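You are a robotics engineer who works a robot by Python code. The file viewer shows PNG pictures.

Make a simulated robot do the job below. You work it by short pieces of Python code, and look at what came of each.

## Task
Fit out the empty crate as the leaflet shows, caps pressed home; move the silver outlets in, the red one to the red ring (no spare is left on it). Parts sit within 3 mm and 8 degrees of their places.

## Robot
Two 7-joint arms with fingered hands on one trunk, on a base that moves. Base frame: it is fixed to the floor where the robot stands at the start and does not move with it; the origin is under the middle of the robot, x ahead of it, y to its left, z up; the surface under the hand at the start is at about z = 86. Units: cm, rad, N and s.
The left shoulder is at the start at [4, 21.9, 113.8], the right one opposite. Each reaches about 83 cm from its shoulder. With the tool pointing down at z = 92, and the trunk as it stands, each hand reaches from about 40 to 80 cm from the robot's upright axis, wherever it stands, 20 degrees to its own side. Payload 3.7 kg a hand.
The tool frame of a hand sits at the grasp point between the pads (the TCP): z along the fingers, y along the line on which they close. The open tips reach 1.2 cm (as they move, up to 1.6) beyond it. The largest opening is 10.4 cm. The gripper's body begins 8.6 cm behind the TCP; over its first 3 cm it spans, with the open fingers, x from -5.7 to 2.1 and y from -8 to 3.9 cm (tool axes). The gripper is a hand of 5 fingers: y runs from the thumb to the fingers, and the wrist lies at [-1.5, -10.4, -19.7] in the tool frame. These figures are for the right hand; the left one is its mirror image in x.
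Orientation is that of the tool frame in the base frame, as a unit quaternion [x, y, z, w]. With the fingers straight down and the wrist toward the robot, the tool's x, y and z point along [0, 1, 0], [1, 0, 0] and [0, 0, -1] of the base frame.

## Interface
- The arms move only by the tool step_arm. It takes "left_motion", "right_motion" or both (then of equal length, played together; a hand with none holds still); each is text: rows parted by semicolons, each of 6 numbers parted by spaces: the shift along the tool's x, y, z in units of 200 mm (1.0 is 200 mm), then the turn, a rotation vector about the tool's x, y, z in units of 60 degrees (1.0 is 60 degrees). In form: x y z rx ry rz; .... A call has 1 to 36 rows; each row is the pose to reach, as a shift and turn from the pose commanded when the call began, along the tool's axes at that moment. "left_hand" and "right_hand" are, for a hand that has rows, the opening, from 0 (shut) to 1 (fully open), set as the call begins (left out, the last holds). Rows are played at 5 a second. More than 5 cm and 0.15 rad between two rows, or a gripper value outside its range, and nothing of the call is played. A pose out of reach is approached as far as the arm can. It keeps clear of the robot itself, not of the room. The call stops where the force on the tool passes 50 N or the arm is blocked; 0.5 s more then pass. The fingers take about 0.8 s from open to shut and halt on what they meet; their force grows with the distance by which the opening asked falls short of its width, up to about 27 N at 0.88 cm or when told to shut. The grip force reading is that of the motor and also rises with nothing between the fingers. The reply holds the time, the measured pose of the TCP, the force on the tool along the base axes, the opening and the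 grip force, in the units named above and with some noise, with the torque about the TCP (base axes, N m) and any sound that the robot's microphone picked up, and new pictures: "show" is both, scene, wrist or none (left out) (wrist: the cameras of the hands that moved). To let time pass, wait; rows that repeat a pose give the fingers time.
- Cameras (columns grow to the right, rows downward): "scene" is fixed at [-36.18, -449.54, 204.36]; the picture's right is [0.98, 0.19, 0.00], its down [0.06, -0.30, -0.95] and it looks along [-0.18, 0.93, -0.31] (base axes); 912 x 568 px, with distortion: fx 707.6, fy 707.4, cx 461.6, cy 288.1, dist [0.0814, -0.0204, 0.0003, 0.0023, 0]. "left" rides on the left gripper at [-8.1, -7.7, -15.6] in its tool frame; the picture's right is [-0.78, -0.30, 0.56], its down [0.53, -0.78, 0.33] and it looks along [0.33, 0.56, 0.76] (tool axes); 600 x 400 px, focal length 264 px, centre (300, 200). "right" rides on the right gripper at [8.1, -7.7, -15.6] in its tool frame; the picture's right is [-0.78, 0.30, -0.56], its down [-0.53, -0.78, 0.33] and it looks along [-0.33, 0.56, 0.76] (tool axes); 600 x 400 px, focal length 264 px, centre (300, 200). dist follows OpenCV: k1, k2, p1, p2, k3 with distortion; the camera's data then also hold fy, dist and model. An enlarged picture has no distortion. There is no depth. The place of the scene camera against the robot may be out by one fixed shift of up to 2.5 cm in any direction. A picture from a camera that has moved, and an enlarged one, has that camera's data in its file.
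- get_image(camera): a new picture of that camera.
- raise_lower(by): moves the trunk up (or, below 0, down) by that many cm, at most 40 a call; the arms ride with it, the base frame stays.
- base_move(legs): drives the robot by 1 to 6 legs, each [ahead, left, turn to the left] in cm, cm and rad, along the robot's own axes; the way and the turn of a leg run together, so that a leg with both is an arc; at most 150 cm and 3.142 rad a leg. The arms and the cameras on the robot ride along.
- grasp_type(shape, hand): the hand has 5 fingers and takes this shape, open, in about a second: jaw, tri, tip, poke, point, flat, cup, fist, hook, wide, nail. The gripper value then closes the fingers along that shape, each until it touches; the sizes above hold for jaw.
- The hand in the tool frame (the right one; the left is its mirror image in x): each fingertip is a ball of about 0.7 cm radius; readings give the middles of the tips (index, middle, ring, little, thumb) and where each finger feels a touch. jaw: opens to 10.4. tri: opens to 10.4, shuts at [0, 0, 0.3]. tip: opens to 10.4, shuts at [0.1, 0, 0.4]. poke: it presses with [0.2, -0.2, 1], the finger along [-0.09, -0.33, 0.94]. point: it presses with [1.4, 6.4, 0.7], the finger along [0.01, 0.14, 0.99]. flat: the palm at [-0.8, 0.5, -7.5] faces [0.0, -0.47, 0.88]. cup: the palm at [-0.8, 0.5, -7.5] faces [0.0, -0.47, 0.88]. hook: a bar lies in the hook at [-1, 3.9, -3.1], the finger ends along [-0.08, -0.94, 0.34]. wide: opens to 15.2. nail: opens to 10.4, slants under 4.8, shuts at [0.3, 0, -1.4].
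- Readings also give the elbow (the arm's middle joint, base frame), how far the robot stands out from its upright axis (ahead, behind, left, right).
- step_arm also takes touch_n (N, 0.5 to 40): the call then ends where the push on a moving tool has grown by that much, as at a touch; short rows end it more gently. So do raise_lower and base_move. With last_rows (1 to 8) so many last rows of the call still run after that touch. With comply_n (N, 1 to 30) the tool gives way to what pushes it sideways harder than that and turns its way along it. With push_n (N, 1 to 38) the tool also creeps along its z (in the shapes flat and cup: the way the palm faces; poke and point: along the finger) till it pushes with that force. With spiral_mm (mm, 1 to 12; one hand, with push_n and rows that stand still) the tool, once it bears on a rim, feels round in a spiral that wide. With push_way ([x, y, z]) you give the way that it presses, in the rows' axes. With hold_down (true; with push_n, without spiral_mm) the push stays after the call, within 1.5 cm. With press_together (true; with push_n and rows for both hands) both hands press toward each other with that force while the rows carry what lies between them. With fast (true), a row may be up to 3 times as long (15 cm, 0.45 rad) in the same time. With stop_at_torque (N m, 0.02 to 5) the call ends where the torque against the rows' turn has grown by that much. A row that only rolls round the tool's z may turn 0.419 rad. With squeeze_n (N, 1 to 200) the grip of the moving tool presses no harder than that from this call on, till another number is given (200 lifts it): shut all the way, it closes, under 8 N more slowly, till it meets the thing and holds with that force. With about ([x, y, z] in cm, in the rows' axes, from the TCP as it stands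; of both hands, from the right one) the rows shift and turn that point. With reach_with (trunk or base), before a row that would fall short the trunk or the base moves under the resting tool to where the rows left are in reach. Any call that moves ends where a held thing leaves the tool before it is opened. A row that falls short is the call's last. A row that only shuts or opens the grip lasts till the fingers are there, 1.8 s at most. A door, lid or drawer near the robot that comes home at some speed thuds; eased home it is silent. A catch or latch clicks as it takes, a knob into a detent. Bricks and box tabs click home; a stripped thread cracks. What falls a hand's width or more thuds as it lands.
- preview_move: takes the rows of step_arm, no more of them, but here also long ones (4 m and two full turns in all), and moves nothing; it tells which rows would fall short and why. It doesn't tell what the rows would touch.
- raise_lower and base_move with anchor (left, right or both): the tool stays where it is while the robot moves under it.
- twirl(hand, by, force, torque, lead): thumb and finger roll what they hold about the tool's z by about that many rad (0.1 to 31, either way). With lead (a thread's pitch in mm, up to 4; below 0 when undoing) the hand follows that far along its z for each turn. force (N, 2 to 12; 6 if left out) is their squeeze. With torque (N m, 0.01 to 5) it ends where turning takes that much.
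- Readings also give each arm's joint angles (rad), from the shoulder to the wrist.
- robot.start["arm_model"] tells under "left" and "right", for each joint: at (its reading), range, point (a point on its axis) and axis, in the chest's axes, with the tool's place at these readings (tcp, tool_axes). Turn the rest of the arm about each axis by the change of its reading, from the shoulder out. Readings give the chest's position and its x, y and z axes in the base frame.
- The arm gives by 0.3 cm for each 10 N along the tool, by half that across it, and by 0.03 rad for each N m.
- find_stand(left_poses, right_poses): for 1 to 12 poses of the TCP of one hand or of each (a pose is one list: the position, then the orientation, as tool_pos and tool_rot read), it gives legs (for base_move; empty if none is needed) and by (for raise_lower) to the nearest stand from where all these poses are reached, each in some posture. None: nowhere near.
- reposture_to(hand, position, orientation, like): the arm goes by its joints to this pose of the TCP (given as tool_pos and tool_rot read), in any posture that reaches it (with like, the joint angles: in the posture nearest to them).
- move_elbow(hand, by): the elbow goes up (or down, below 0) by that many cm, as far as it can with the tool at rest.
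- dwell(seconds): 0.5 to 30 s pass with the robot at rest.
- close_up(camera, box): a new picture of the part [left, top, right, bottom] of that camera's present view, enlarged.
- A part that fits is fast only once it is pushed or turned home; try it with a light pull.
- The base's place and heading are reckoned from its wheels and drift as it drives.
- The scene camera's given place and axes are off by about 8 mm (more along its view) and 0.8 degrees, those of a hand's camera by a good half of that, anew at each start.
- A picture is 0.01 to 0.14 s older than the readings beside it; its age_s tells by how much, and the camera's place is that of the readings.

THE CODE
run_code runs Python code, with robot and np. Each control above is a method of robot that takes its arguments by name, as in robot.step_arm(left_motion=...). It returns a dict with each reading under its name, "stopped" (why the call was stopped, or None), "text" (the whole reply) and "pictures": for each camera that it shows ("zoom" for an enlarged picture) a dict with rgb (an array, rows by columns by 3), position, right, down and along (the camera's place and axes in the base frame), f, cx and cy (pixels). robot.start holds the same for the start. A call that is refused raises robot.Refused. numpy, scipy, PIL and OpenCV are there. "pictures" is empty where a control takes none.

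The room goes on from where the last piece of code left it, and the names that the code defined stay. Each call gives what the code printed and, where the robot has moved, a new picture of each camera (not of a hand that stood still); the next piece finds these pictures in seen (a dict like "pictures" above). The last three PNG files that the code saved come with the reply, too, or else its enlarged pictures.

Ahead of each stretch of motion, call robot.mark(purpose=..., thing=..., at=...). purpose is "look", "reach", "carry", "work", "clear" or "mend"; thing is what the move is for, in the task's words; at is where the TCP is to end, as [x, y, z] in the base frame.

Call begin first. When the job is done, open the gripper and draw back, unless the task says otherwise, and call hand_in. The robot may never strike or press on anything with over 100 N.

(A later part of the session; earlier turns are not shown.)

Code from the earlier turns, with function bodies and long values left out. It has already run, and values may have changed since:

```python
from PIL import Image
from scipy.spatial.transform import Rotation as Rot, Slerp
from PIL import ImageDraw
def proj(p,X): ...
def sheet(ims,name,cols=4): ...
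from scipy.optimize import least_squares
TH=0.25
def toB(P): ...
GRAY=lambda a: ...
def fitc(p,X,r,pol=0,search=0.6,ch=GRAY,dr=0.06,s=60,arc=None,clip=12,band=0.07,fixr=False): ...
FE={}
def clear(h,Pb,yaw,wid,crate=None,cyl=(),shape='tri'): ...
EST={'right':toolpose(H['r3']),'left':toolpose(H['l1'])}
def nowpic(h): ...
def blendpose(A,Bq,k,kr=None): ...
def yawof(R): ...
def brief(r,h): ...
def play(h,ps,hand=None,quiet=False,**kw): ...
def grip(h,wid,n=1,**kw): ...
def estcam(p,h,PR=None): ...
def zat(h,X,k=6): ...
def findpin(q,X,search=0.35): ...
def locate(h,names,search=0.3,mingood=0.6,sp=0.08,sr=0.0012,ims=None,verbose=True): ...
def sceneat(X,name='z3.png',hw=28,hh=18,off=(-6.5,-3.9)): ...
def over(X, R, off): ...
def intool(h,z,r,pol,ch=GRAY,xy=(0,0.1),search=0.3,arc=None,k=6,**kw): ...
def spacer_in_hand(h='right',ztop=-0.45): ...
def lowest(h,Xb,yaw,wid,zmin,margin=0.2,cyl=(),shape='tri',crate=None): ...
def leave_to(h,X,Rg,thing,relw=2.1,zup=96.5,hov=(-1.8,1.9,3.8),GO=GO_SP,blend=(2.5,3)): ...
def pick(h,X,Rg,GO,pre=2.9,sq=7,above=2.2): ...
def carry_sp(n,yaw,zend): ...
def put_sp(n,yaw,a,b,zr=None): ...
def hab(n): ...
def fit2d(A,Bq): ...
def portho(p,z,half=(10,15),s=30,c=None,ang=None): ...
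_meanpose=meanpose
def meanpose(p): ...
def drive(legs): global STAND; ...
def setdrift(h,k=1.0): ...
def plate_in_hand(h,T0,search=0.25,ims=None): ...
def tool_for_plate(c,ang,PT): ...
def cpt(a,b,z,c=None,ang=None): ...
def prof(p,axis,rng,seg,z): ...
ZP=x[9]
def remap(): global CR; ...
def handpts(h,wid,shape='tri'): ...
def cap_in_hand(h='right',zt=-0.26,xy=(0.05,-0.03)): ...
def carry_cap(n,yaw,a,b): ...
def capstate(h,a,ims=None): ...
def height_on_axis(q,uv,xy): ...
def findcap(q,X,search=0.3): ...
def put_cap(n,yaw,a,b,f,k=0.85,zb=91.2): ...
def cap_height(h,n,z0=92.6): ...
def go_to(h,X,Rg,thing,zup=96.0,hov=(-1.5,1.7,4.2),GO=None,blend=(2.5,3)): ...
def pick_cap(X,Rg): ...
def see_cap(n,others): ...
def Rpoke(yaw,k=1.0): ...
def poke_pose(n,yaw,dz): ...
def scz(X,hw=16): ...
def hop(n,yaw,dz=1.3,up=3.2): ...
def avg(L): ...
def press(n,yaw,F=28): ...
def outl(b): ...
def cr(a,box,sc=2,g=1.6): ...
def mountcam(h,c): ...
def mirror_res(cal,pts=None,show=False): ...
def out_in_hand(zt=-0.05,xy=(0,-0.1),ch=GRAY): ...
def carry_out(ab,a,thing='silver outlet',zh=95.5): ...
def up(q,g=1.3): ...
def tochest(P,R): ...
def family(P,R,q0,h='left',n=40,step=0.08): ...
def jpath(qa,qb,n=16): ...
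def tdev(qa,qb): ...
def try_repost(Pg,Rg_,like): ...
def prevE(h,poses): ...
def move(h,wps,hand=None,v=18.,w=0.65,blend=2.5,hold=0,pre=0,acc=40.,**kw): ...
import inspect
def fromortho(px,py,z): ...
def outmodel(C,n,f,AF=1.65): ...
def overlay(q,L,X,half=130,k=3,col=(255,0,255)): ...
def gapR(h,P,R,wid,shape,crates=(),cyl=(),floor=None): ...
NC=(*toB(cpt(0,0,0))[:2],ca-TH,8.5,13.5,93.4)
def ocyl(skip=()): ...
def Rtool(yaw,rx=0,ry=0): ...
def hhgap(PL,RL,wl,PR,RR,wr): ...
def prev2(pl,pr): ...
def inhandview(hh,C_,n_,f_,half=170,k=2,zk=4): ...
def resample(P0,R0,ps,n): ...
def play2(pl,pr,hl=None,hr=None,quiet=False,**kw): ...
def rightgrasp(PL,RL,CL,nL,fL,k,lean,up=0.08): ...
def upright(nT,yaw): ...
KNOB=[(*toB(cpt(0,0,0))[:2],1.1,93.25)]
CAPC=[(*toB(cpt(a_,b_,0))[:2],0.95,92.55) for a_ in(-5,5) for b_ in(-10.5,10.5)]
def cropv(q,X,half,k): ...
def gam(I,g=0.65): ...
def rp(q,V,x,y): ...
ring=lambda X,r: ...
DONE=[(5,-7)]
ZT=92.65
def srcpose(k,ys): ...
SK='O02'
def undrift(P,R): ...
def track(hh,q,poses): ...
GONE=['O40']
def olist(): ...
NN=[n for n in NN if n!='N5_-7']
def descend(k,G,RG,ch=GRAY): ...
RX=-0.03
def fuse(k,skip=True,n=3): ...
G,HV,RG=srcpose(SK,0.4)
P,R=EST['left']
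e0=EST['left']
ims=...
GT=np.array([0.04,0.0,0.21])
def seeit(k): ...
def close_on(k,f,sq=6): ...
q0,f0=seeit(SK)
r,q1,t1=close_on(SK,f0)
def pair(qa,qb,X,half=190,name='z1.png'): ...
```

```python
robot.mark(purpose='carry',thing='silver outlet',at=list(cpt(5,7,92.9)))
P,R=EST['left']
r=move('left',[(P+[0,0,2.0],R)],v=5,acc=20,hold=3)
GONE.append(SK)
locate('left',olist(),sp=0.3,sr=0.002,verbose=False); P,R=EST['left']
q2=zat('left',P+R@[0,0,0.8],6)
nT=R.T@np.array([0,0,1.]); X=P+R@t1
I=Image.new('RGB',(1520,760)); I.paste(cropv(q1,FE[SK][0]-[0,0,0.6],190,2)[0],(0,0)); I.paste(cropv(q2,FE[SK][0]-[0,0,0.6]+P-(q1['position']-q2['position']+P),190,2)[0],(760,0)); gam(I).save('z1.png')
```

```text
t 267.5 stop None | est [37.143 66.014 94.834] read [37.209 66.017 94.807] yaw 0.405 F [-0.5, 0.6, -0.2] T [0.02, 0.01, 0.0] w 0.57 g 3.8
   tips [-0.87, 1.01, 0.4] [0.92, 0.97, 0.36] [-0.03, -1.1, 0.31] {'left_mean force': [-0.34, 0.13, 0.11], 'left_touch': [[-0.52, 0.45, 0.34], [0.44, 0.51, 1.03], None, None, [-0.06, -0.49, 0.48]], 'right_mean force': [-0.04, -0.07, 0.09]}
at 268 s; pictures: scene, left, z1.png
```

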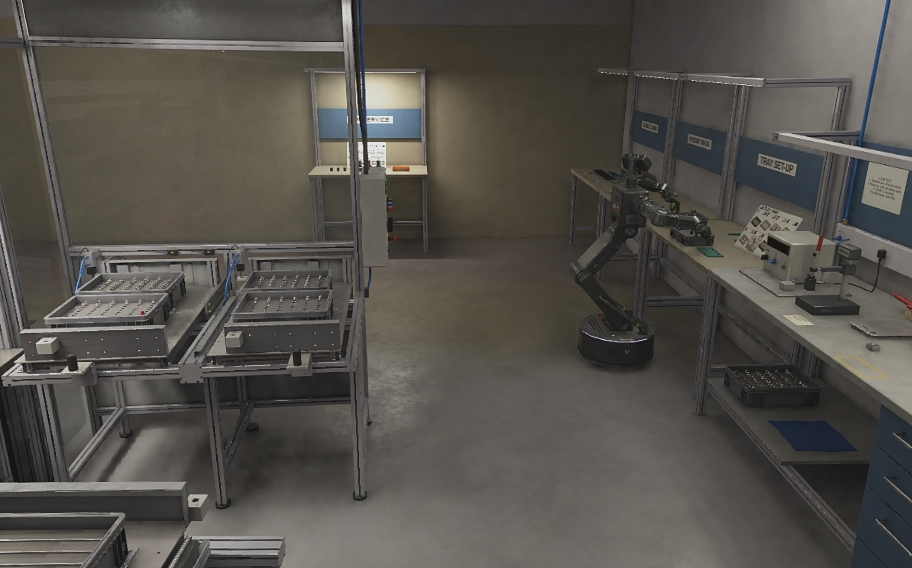

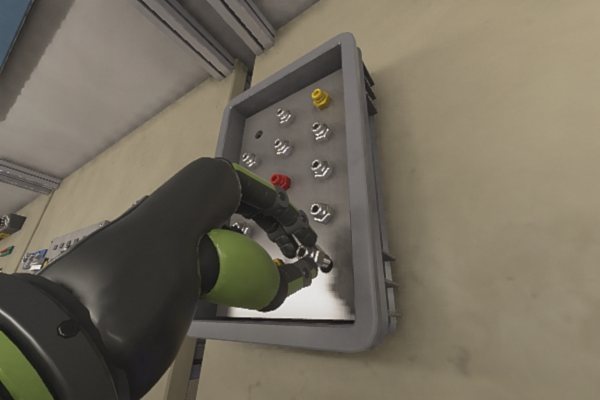

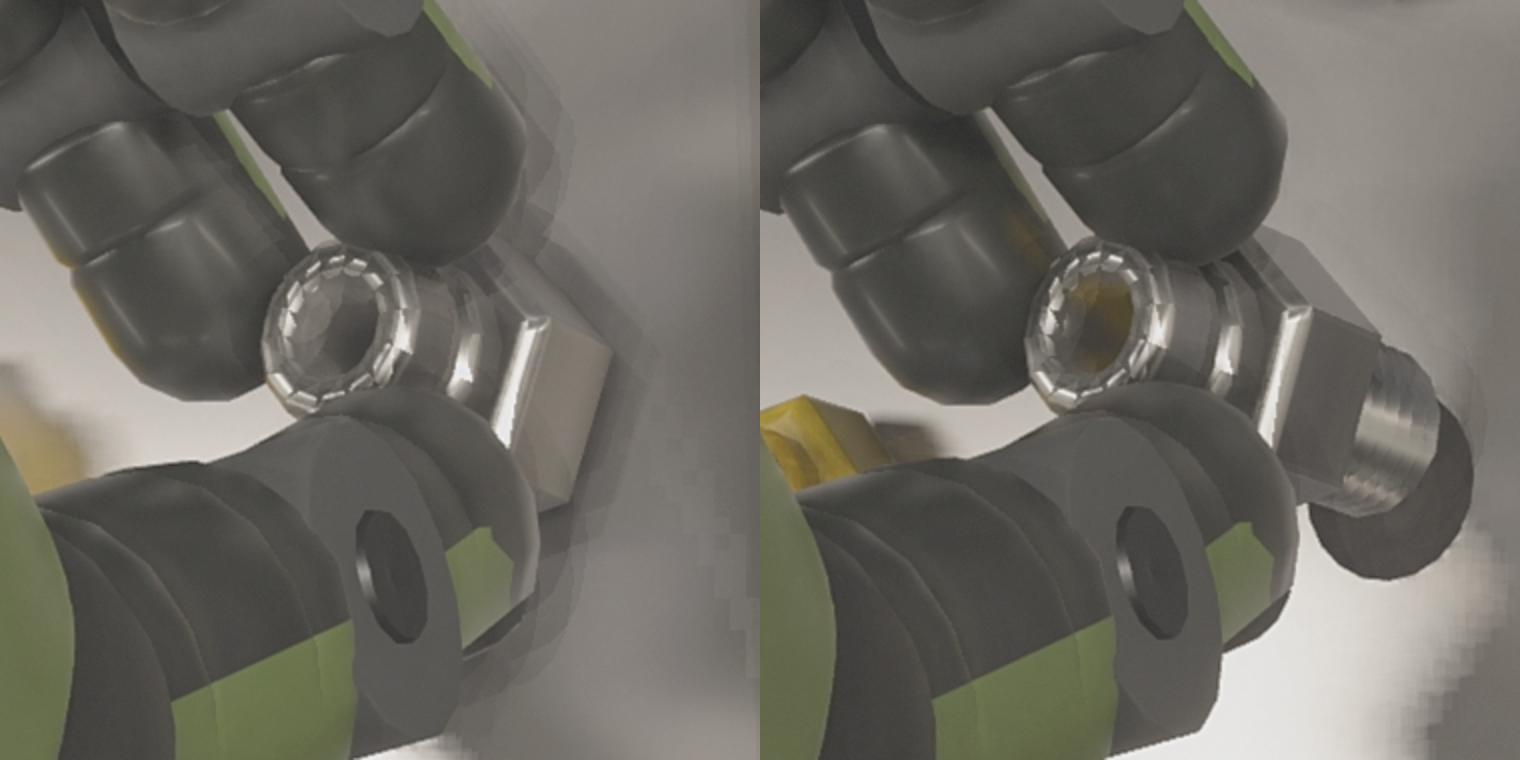

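```python
def carry_to(ab,yt,ET,nT=None,thing='silver outlet',zc=97.9,above=0.9):
    P0,R0=EST['left']; RT=Rtool(yt,RX) if nT is None else upright(nT,yt); HX=cpt(*ab,ZP); T=over(HX+[0,0,above],RT,ET)
    robot.mark(purpose='carry',thing=thing,at=list(over(HX+[0,0,-1.2],RT,ET)))
    r=move('left',[(np.r_[P0[:2],zc],R0),(np.r_[T[:2],zc],RT),(T,RT)],blend=(2.2,2.0),v=20,acc=30,hold=1)
    return r,HX,RT
def views(ET,TT,HX,name='z1.png',model=True):
    locate('left',NN,sp=0.3,sr=0.002,verbose=False); locate('right',NN,verbose=False)
    P,R=EST['left']; E=P+R@ET; T=P+R@TT; X=(E+T)/2; print('model end',toB(E-HX),'axis',toB((T-E)/np.linalg.norm(T-E)))
    qa=zat('left',X,6); qb=zat('right',X,6); A=cropv(qa,X,150,3); Bv=cropv(qb,X,112,4)
    n=(T-E)/np.linalg.norm(T-E); a=np.cross(n,[1,0,0]); a/=np.linalg.norm(a); b=np.cross(n,a); t=np.linspace(0,2*np.pi,25)[:-1,None]
    I=Image.new('RGB',(1800,900))
    for V,q,x0 in((A,qa,0),(Bv,qb,902)):
        im=gam(V[0]); d=ImageDraw.Draw(im)
        if model:
          for Cc,r_,col in((T-n*0.06,0.335,(255,0,255)),(E+n*0.08,0.56,(255,0,255)),(HX,0.67,(0,255,255))):
            pts=Cc+r_*(np.cos(t)*a+np.sin(t)*b) if r_!=0.67 else ring(HX,0.67)[::2]
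            for x,y in (proj(q,pts)-V[1])*V[2]: d.ellipse([x-1.5,y-1.5,x+1.5,y+1.5],fill=col)
          for Cc in(T,E):
            x,y=(proj(q,Cc)-V[1])*V[2]; d.line([x-5,y,x+5,y],fill=(255,255,0)); d.line([x,y-5,x,y+5],fill=(255,255,0))
        I.paste(im,(x0,0))
    I.save(name); return qa,qb,A,Bv
TT=np.array([-0.06,0.08,0.19]); ET=TT-3.0*nT+np.array([-0.08,0.12,0])
AB=(5,7); r,HX,RT=carry_to(AB,0.5,ET); print(r['left_joint angles'])
VW=views(ET,TT,HX)
```

```text
t 271.3 stop None | est [39.59  31.506 94.869] read [39.599 31.571 94.8  ] yaw 0.497 F [-0.2, 0.1, -0.5] T [0.01, 0.02, -0.04] w 0.38 g 4.8
   tips [-0.89, 0.96, 0.4] [0.88, 0.75, 0.35] [-0.03, -1.1, 0.31] {'left_touch': [[-0.49, 0.58, 0.41], [0.41, 0.52, 0.61], None, None, [0.03, -0.49, 0.35]]}
[1.878, 0.19, -1.894, 1.806, 1.211, -1.588, 2.115]
model end [-0.048  0.252  0.687] axis [-0.05   0.001  0.999]
at 271 s; pictures: scene, left, z1.png
```

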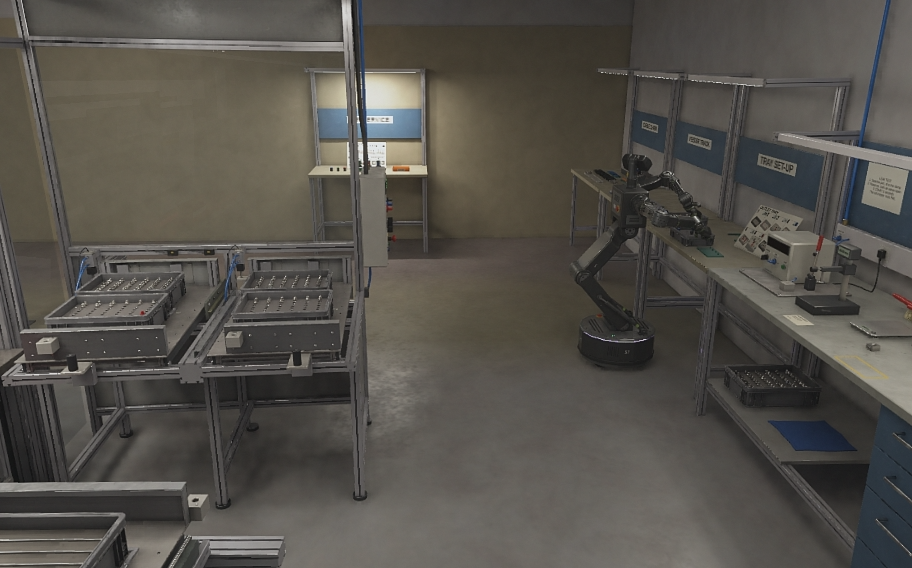

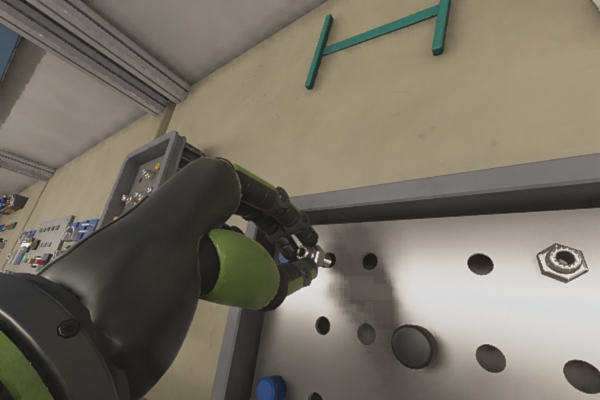

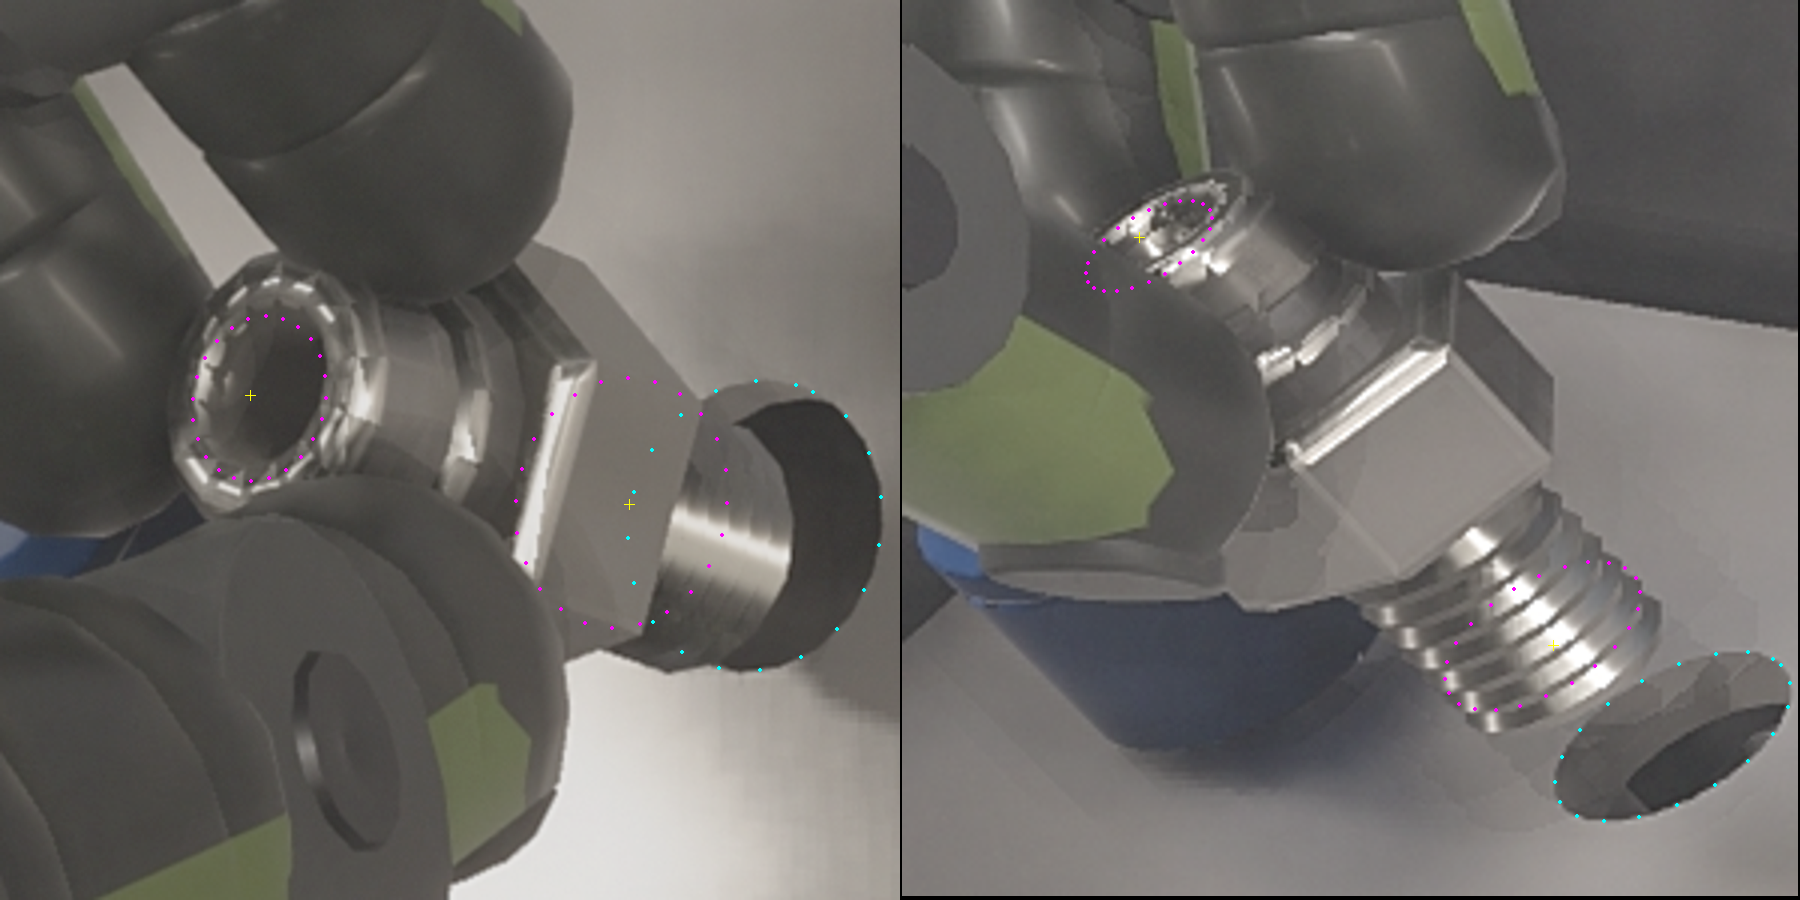

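```python
def refit(VW,ET,TT,dTl,dEl,dTr,dEr):
    """shifts of the real top bore and shank end against the dots, in shown pixels (left view, right view)"""
    qa,qb,A,Bv=VW; P,R=EST['left']; E=P+R@ET; T=P+R@TT
    oT=(proj(qa,T)+np.array(dTl)/A[2],proj(qb,T)+np.array(dTr)/Bv[2]); oE=(proj(qa,E)+np.array(dEl)/A[2],proj(qb,E)+np.array(dEr)/Bv[2])
    def res(x):
        t,e=x[:3],x[3:]; o=[]
        for X,ob in((t,oT),(e,oE)):
            for q,u in zip((qa,qb),ob): o+=list((proj(q,X)-u)/q['f']*np.linalg.norm(X-q['position'])/0.025)
        return np.r_[o,(np.linalg.norm(t-e)-3.0)/0.03,(R.T@(t-T))/[0.1,0.1,0.08]]
    s=least_squares(res,np.r_[T,E]); t,e=s.x[:3],s.x[3:]
    print('res',s.fun.round(1),'\ntop in tool',R.T@(t-P),'end in tool',R.T@(e-P),'end to hole',toB(e-HX),'axis',toB((t-e)/3))
    return R.T@(e-P),R.T@(t-P)
e0=EST['left']; locate('left',NN,sp=0.3,sr=0.002); print(toB(over(HX+[0,0,0.9],RT,ET))); EST['left']=e0
ET2,TT2=refit(VW,ET,TT,(8,-8),(68,38),(22,-18),(26,32))
VW2=views(ET2,TT2,HX)
```

```text
locate ['N0_7', 'N0_3.5', 'N0_-3.5', 'N0_-7', 'N5_7', 'N5_3.5', 'N5_-3.5'] corr [ 0.002 -0.001 -0.003] [ 0.244 -0.099 -0.4  ] res mm [ 0.01 -0.    0.02  0.02 -0.    0.   -0.01 -0.   -0.01 -0.03 -0.01  0.    0.    0.02] -> [39.525 31.688 94.72 ]
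[39.58  31.442 94.937]
res [ 0.8 -2.1 -1.2  1.7  0.2  0.5 -0.1 -0.7  0.7 -0.9  0.4 -0.2] 
top in tool [-0.154  0.121  0.174] end in tool [-0.393 -0.23   3.165] end to hole [-0.224 -0.136  0.699] axis [0.036 0.11  1.   ]
model end [-0.221 -0.137  0.696] axis [0.035 0.109 0.993]
at 271 s; pictures: z1.png
```

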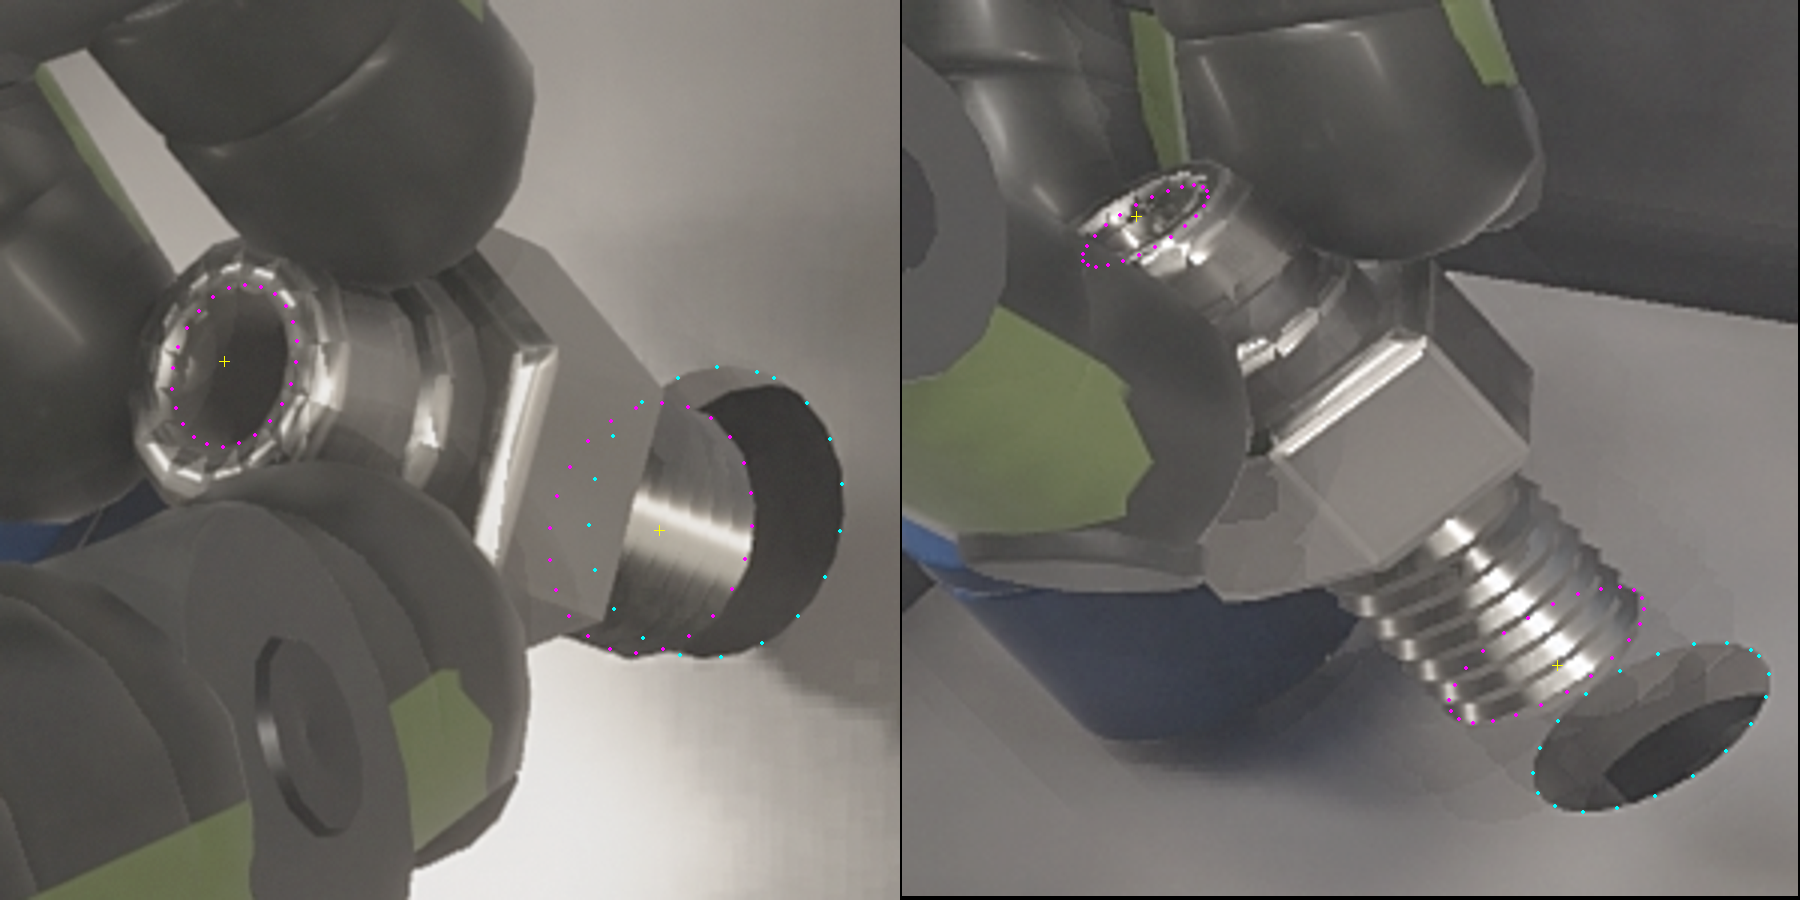

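```python
ET,TT=ET2,TT2
def align(ET,TT,HX,yt,above=0.25):
    n=(TT-ET)/np.linalg.norm(TT-ET); RT=upright(n,yt); T=over(HX+[0,0,above],RT,ET); P,R=EST['left']
    k=max(2,int(np.ceil(Rot.from_matrix(RT@R.T).magnitude()/0.05)))
    r=play('left',[blendpose((P,R),(T,RT),s) for s in np.linspace(0,1,k+1)[1:]]+[(T,RT)])
    return RT
RT=align(ET,TT,HX,0.5)
VW=views(ET,TT,HX)
cy=sum([outl(toB(cpt(*ab,0))) for ab in DONE],[])+CAPC+KNOB
print(gapR('left',over(HX+[0,0,-1.15],RT,ET),RT,1.4,'tri',[NC],cy))
```

```text
t 272.6 stop None | est [39.644 31.452 94.288] read [39.704 31.308 94.248] yaw 0.501 F [-0.1, -0.1, -0.1] T [0.05, -0.01, 0.0] w 0.38 g 4.7
   tips [-0.89, 0.96, 0.4] [0.88, 0.75, 0.35] [-0.03, -1.1, 0.31] {'left_touch': [[-0.52, 0.61, 0.37], [0.47, 0.48, 0.59], None, None, [0.04, -0.5, 0.41]]}
model end [-0.021 -0.001  0.356] axis [-0.001 -0.002  1.   ]
{'wu': 0.62, 'wv': 3.67, 'cyl': 0.46}
at 273 s; pictures: scene, left, z1.png
```

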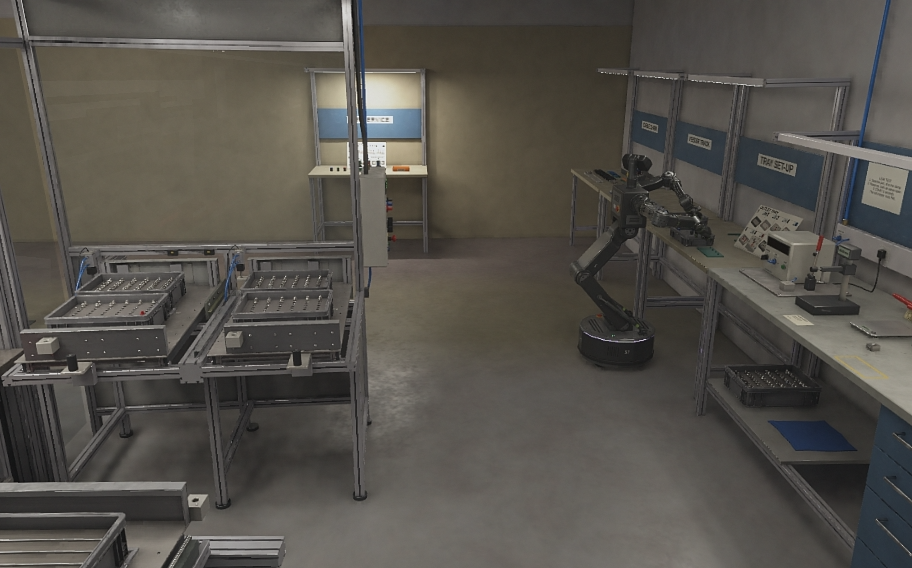

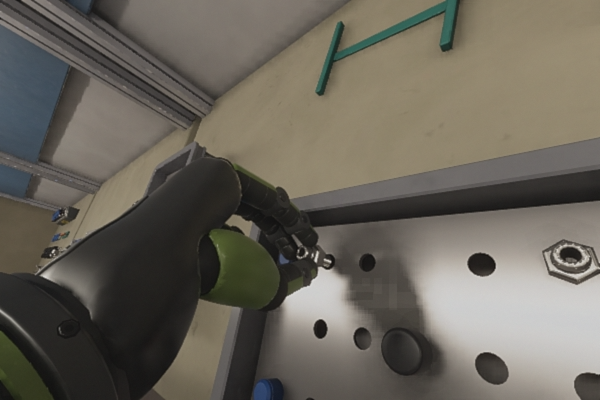

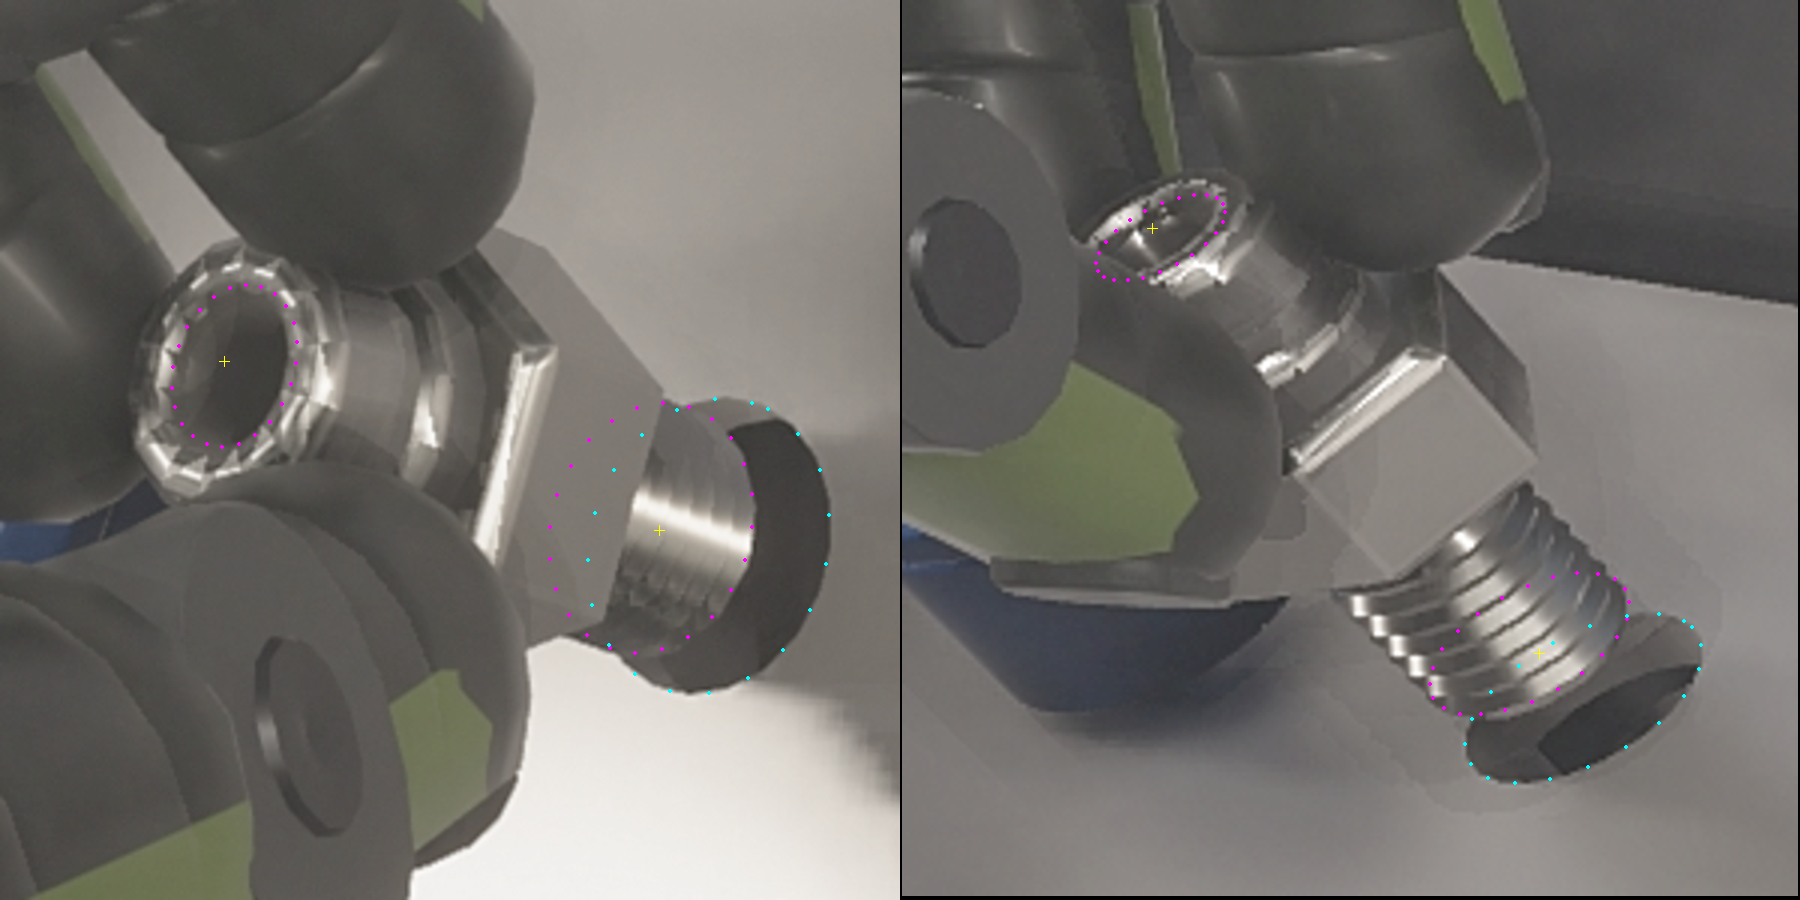

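```python
def insert(ET,HX,depth=1.15):
    P,R=EST['left']; T=over(HX-[0,0,depth],R,ET); T0=np.r_[T[:2],P[2]-0.12]
    n=int(np.ceil((T0[2]-T[2])/0.33))
    r=play('left',[(T0,R)]+[(T0+(T-T0)*s,R) for s in np.linspace(0,1,n+1)[1:]],touch_n=2.5)
    locate('left',NN,sp=0.3,sr=0.002,verbose=False); P,R=EST['left']; e=toB(P+R@ET-HX); print('end',e); return e
def release(ab,thing='silver outlet',wid=1.4):
    global NN
    robot.mark(purpose='clear',thing=thing,at=list(EST['left'][0]+[0,0,4]))
    r=grip('left',wid,n=2); DONE.append(ab); nm='RING' if ab==(-5,-3.5) else 'N%g_%g'%ab; NN=[n for n in NN if n!=nm]
    X=cpt(*ab,ZP+1.74); ims=[]
    for hh in('left','right'):
        q=zat(hh,X-[0,0,0.7],6); ims.append(overlay(q,[ring(X,0.335),ring(X-[0,0,1.74],0.98)],X-[0,0,0.7],half=150 if hh=='left' else 100,k=2 if hh=='left' else 3))
    I=Image.new('RGB',(1200,600)); I.paste(ims[0],(0,0)); I.paste(ims[1],(600,0)); gam(I).save('z2.png')
    return r['left_grip_width']>wid-0.35 and 'left_touch' not in r
e=insert(ET,HX)
if e[2]<-0.8: print(release(AB))
```

```text
t 274.1 stop None | est [39.645 31.437 92.891] read [39.731 31.254 92.868] yaw 0.498 F [0.6, 0.1, -0.4] T [0.02, -0.01, 0.0] w 0.38 g 4.0
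   tips [-0.89, 0.96, 0.4] [0.88, 0.75, 0.35] [-0.03, -1.1, 0.31] {'left_touch': [[-0.55, 0.6, 0.36], [0.56, 0.44, 0.57], None, None, [0.01, -0.42, 0.41]]}
end [-0.032 -0.131 -1.091]
t 275.5 stop None | est [39.618 31.324 92.938] read [39.736 31.264 92.849] yaw 0.498 F [-0.5, 0.3, 0.2] T [0.01, 0.04, -0.02] w 1.46 g 0.1
   tips [-0.89, 1.45, 0.38] [0.91, 1.44, 0.41] [0.03, -1.51, 0.28] {'left_mean force': [-0.19, 0.07, -0.13], 'right_mean force': [0.0, 0.0, -0.18]}
True
at 276 s; pictures: scene, left, z2.png
```

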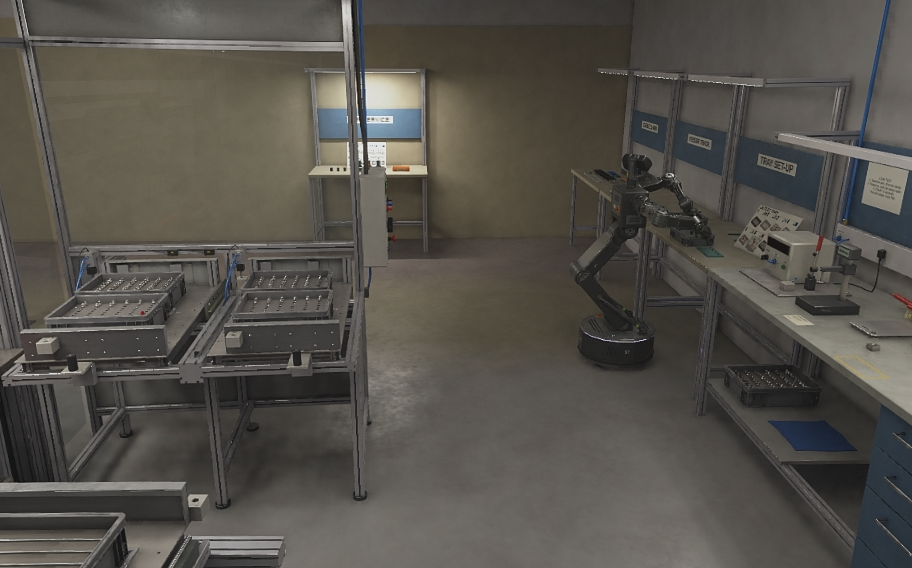

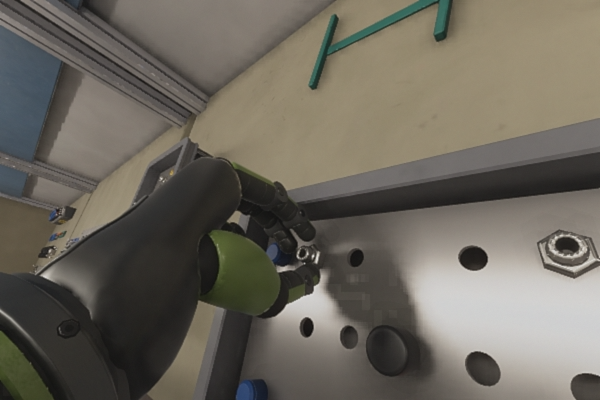

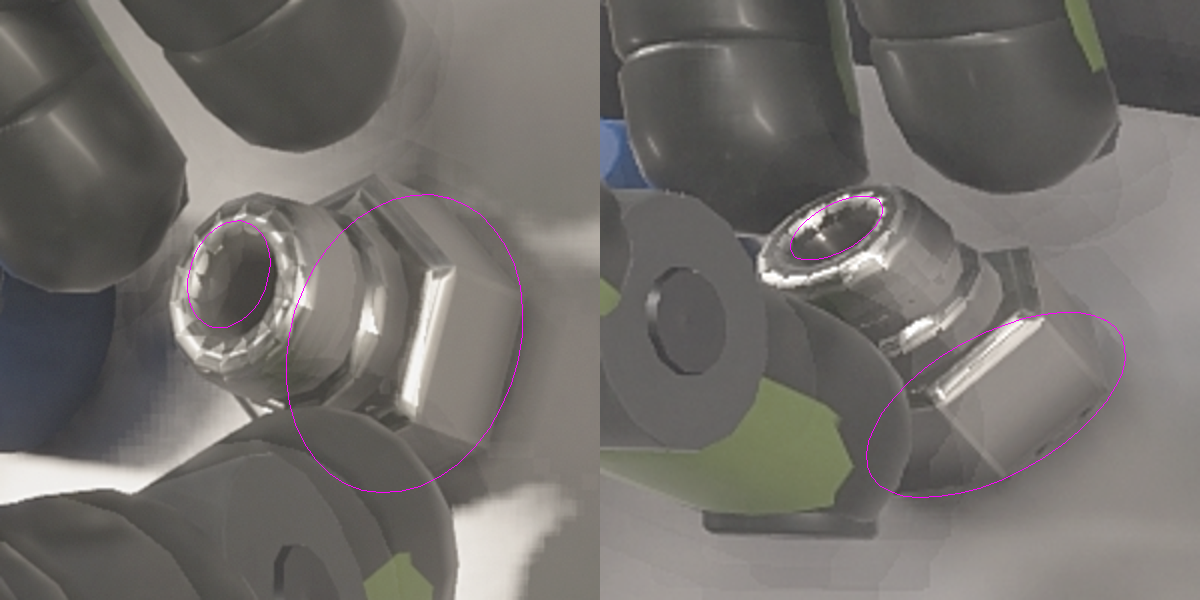

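```python
RX,RY=-0.05,0.05; GT=np.array([0.0,0.03,0.21])
def srcpose(k,ys): 
    R=Rtool(ys,RX,RY); X=np.r_[FE[k][0][:2],ZT]; return over(X,R,GT),over(X,R,[1.1,1.3,3.4]),R
def fetch(k,ys=0.4,thing='silver outlet',zc=96.3):
    G,HV,RG=srcpose(k,ys); P0,R0=EST['left']
    robot.mark(purpose='reach',thing=thing,at=list(G))
    d=HV-P0; d[2]=0; d/=np.linalg.norm(d)
    r=move('left',[(np.r_[P0[:2],zc+0.6],R0),(np.r_[HV[:2]-3*d[:2],zc+0.6],RG),(HV,RG)],blend=(1.8,2.5),v=22,acc=35)
    print(r['left_joint angles'])
    locate('left',olist(),sp=0.3,sr=0.002)
    r=move('left',[(G+[0,0,1.7],RG),(G,RG)],hand=2.0/10.4,blend=1.2,v=9,acc=30,hold=1,quiet=True); print(r['stopped'],r['left_grip_width'],r.get('left_touch'))
    return seeit(k)
SK='O12'; q0,f0=fetch(SK)
P,R=EST['left']; t0=R.T@(np.r_[f0['X'][:2],ZT]-P)
if np.abs(t0-GT).max()<0.25:
    r,q1,t1=close_on(SK,f0); pair(q0,q1,FE[SK][0]-[0,0,0.6])
```

```text
t 279.0 stop None | est [40.768 64.38  95.911] read [40.819 64.374 95.9  ] yaw 0.407 F [-0.3, 0.4, -0.5] T [0.04, -0.04, 0.01] w 1.46 g 0.1
   tips [-0.89, 1.45, 0.38] [0.91, 1.44, 0.41] [0.03, -1.51, 0.28] {}
[2.07, 1.155, -2.129, 2.026, 1.004, -1.244, 1.372]
locate ['O22', 'O31', 'O32', 'O41', 'O42'] corr [-0.014  0.037 -0.028] [-1.262  0.519  2.274] res mm [-0.07 -0.14 -0.02  0.21  0.09 -0.02  0.    0.04  0.01 -0.07] -> [40.753 64.417 95.883]
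None 1.99 None
TCP [41.48  65.883 92.763] top in tool [0.161 0.155 0.129] g 0.58 off map [-0.008 -0.027]
t 282.3 stop None | est [41.539 66.073 92.848] read [41.584 66.07  92.792] yaw 0.398 F [1.0, -0.3, 1.3] T [0.02, -0.02, 0.0] w 0.55 g 4.4
   tips [-0.93, 0.86, 0.44] [0.92, 0.91, 0.41] [-0.03, -1.09, 0.3] {'left_mean force': [-0.18, -0.26, 0.47], 'left_touch': [[-0.51, 0.39, 0.37], [0.49, 0.6, 0.54], None, None, [0.07, -0.44, 0.3]], 'right_mean force': [-0.1, -0.07, -0.2]}
top in tool [0.048 0.048 0.207] g 0.63 moved [0.076 0.1  ]
at 282 s; pictures: scene, left, z1.png
```

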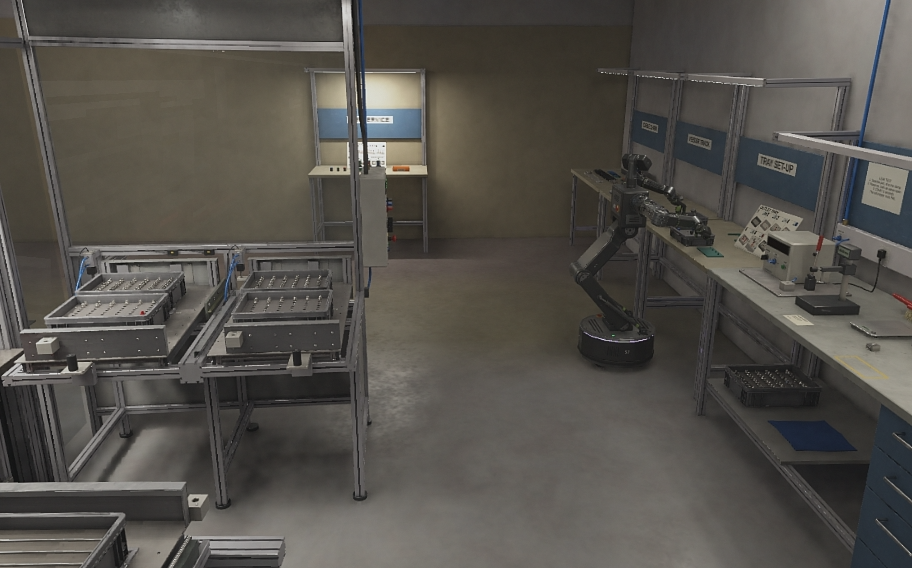

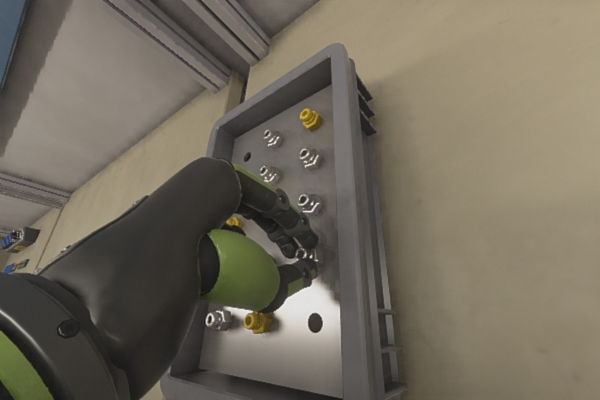

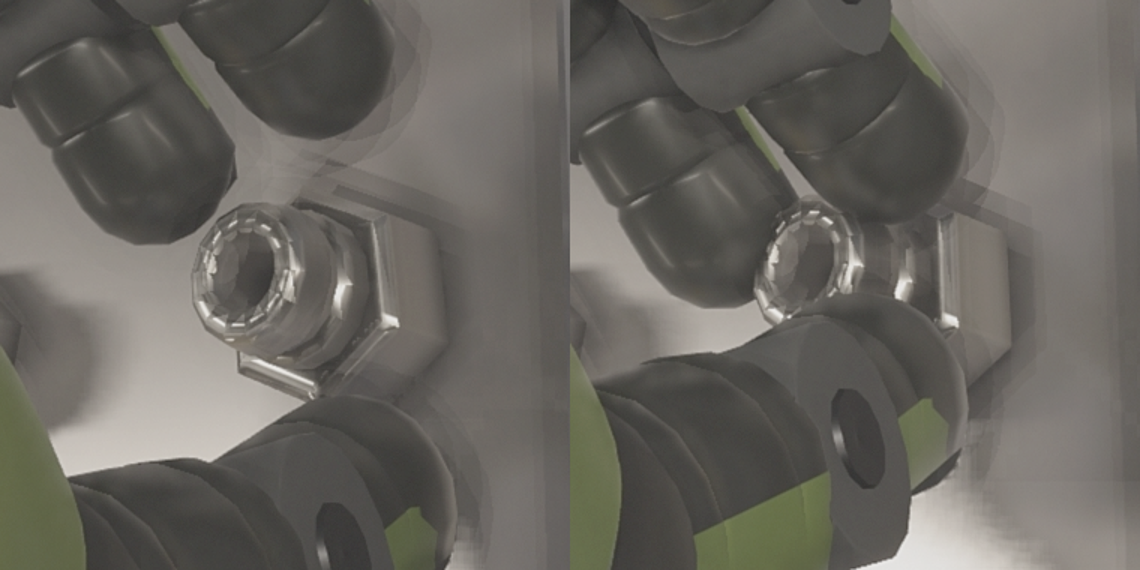

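```python
ks=[k for k in FE if k[0]=='O']; Pm=np.array([FE[k][0][:2] for k in ks]); Gd=np.array([[(int(k[1])-2)*4.5,(1-int(k[2]))*5.0] for k in ks])
def gres(x): return (x[:2]+Gd@np.array([[np.cos(x[2]),np.sin(x[2])],[-np.sin(x[2]),np.cos(x[2])]])-Pm).ravel()
s=least_squares(gres,np.r_[Pm.mean(0),TH]); print(np.abs(s.fun).max())
for k,p_ in zip(ks,Pm+s.fun.reshape(-1,2)): FE['H'+k]=(np.r_[p_,ZP],0.67,FE['N0_7'][2],FE['N0_7'][3])
def olist(): return [k for k in FE if k[0]=='O' and k not in GONE]+['H'+k for k in GONE]
e0=EST['left']; locate('left',[n for n in olist() if n!=SK],sp=0.3,sr=0.002); EST['left']=e0
def start_carry(k,t1,ab,yt,thing='silver outlet'):
    P,R=EST['left']; nT=R.T@np.array([0,0,1.]); TT=t1.copy(); ET=TT-3.0*nT; GONE.append(k)
    r,HX,RT=carry_to(ab,yt,ET,nT,thing); print(r['left_joint angles'])
    return ET,TT,HX
AB,YT=(0,7),-0.1
ET,TT,HX=start_carry(SK,t1,AB,YT); VW=views(ET,TT,HX)
```

```text
0.023004279454738707
locate ['O01', 'O22', 'O31', 'O32', 'O41', 'O42', 'HO40', 'HO02'] corr [-0.002  0.016 -0.007] [ 2.054 -0.014 -1.223] res mm [ 0.15  0.02 -0.02 -0.1   0.12  0.23  0.12 -0.05  0.03  0.08  0.04 -0.07 -0.21 -0.1  -0.28  0.01] -> [41.607 66.139 92.845]
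t 286.6 stop None | est [34.742 31.456 94.993] read [34.723 31.53  95.032] yaw -0.099 F [-0.5, -0.2, 0.0] T [0.01, 0.02, 0.03] w 0.32 g 5.8
   tips [-0.8, 0.76, 0.44] [0.92, 0.91, 0.41] [0.02, -1.02, 0.33] {'left_touch': [[-0.42, 0.38, 0.5], [0.47, 0.58, 0.51], None, None, [0.12, -0.39, 0.4]]}
[1.922, 0.368, -1.904, 2.126, 1.037, -1.347, 1.761]
model end [-0.046  0.201  1.013] axis [0.    0.001 1.   ]
at 287 s; pictures: scene, left, z1.png
```

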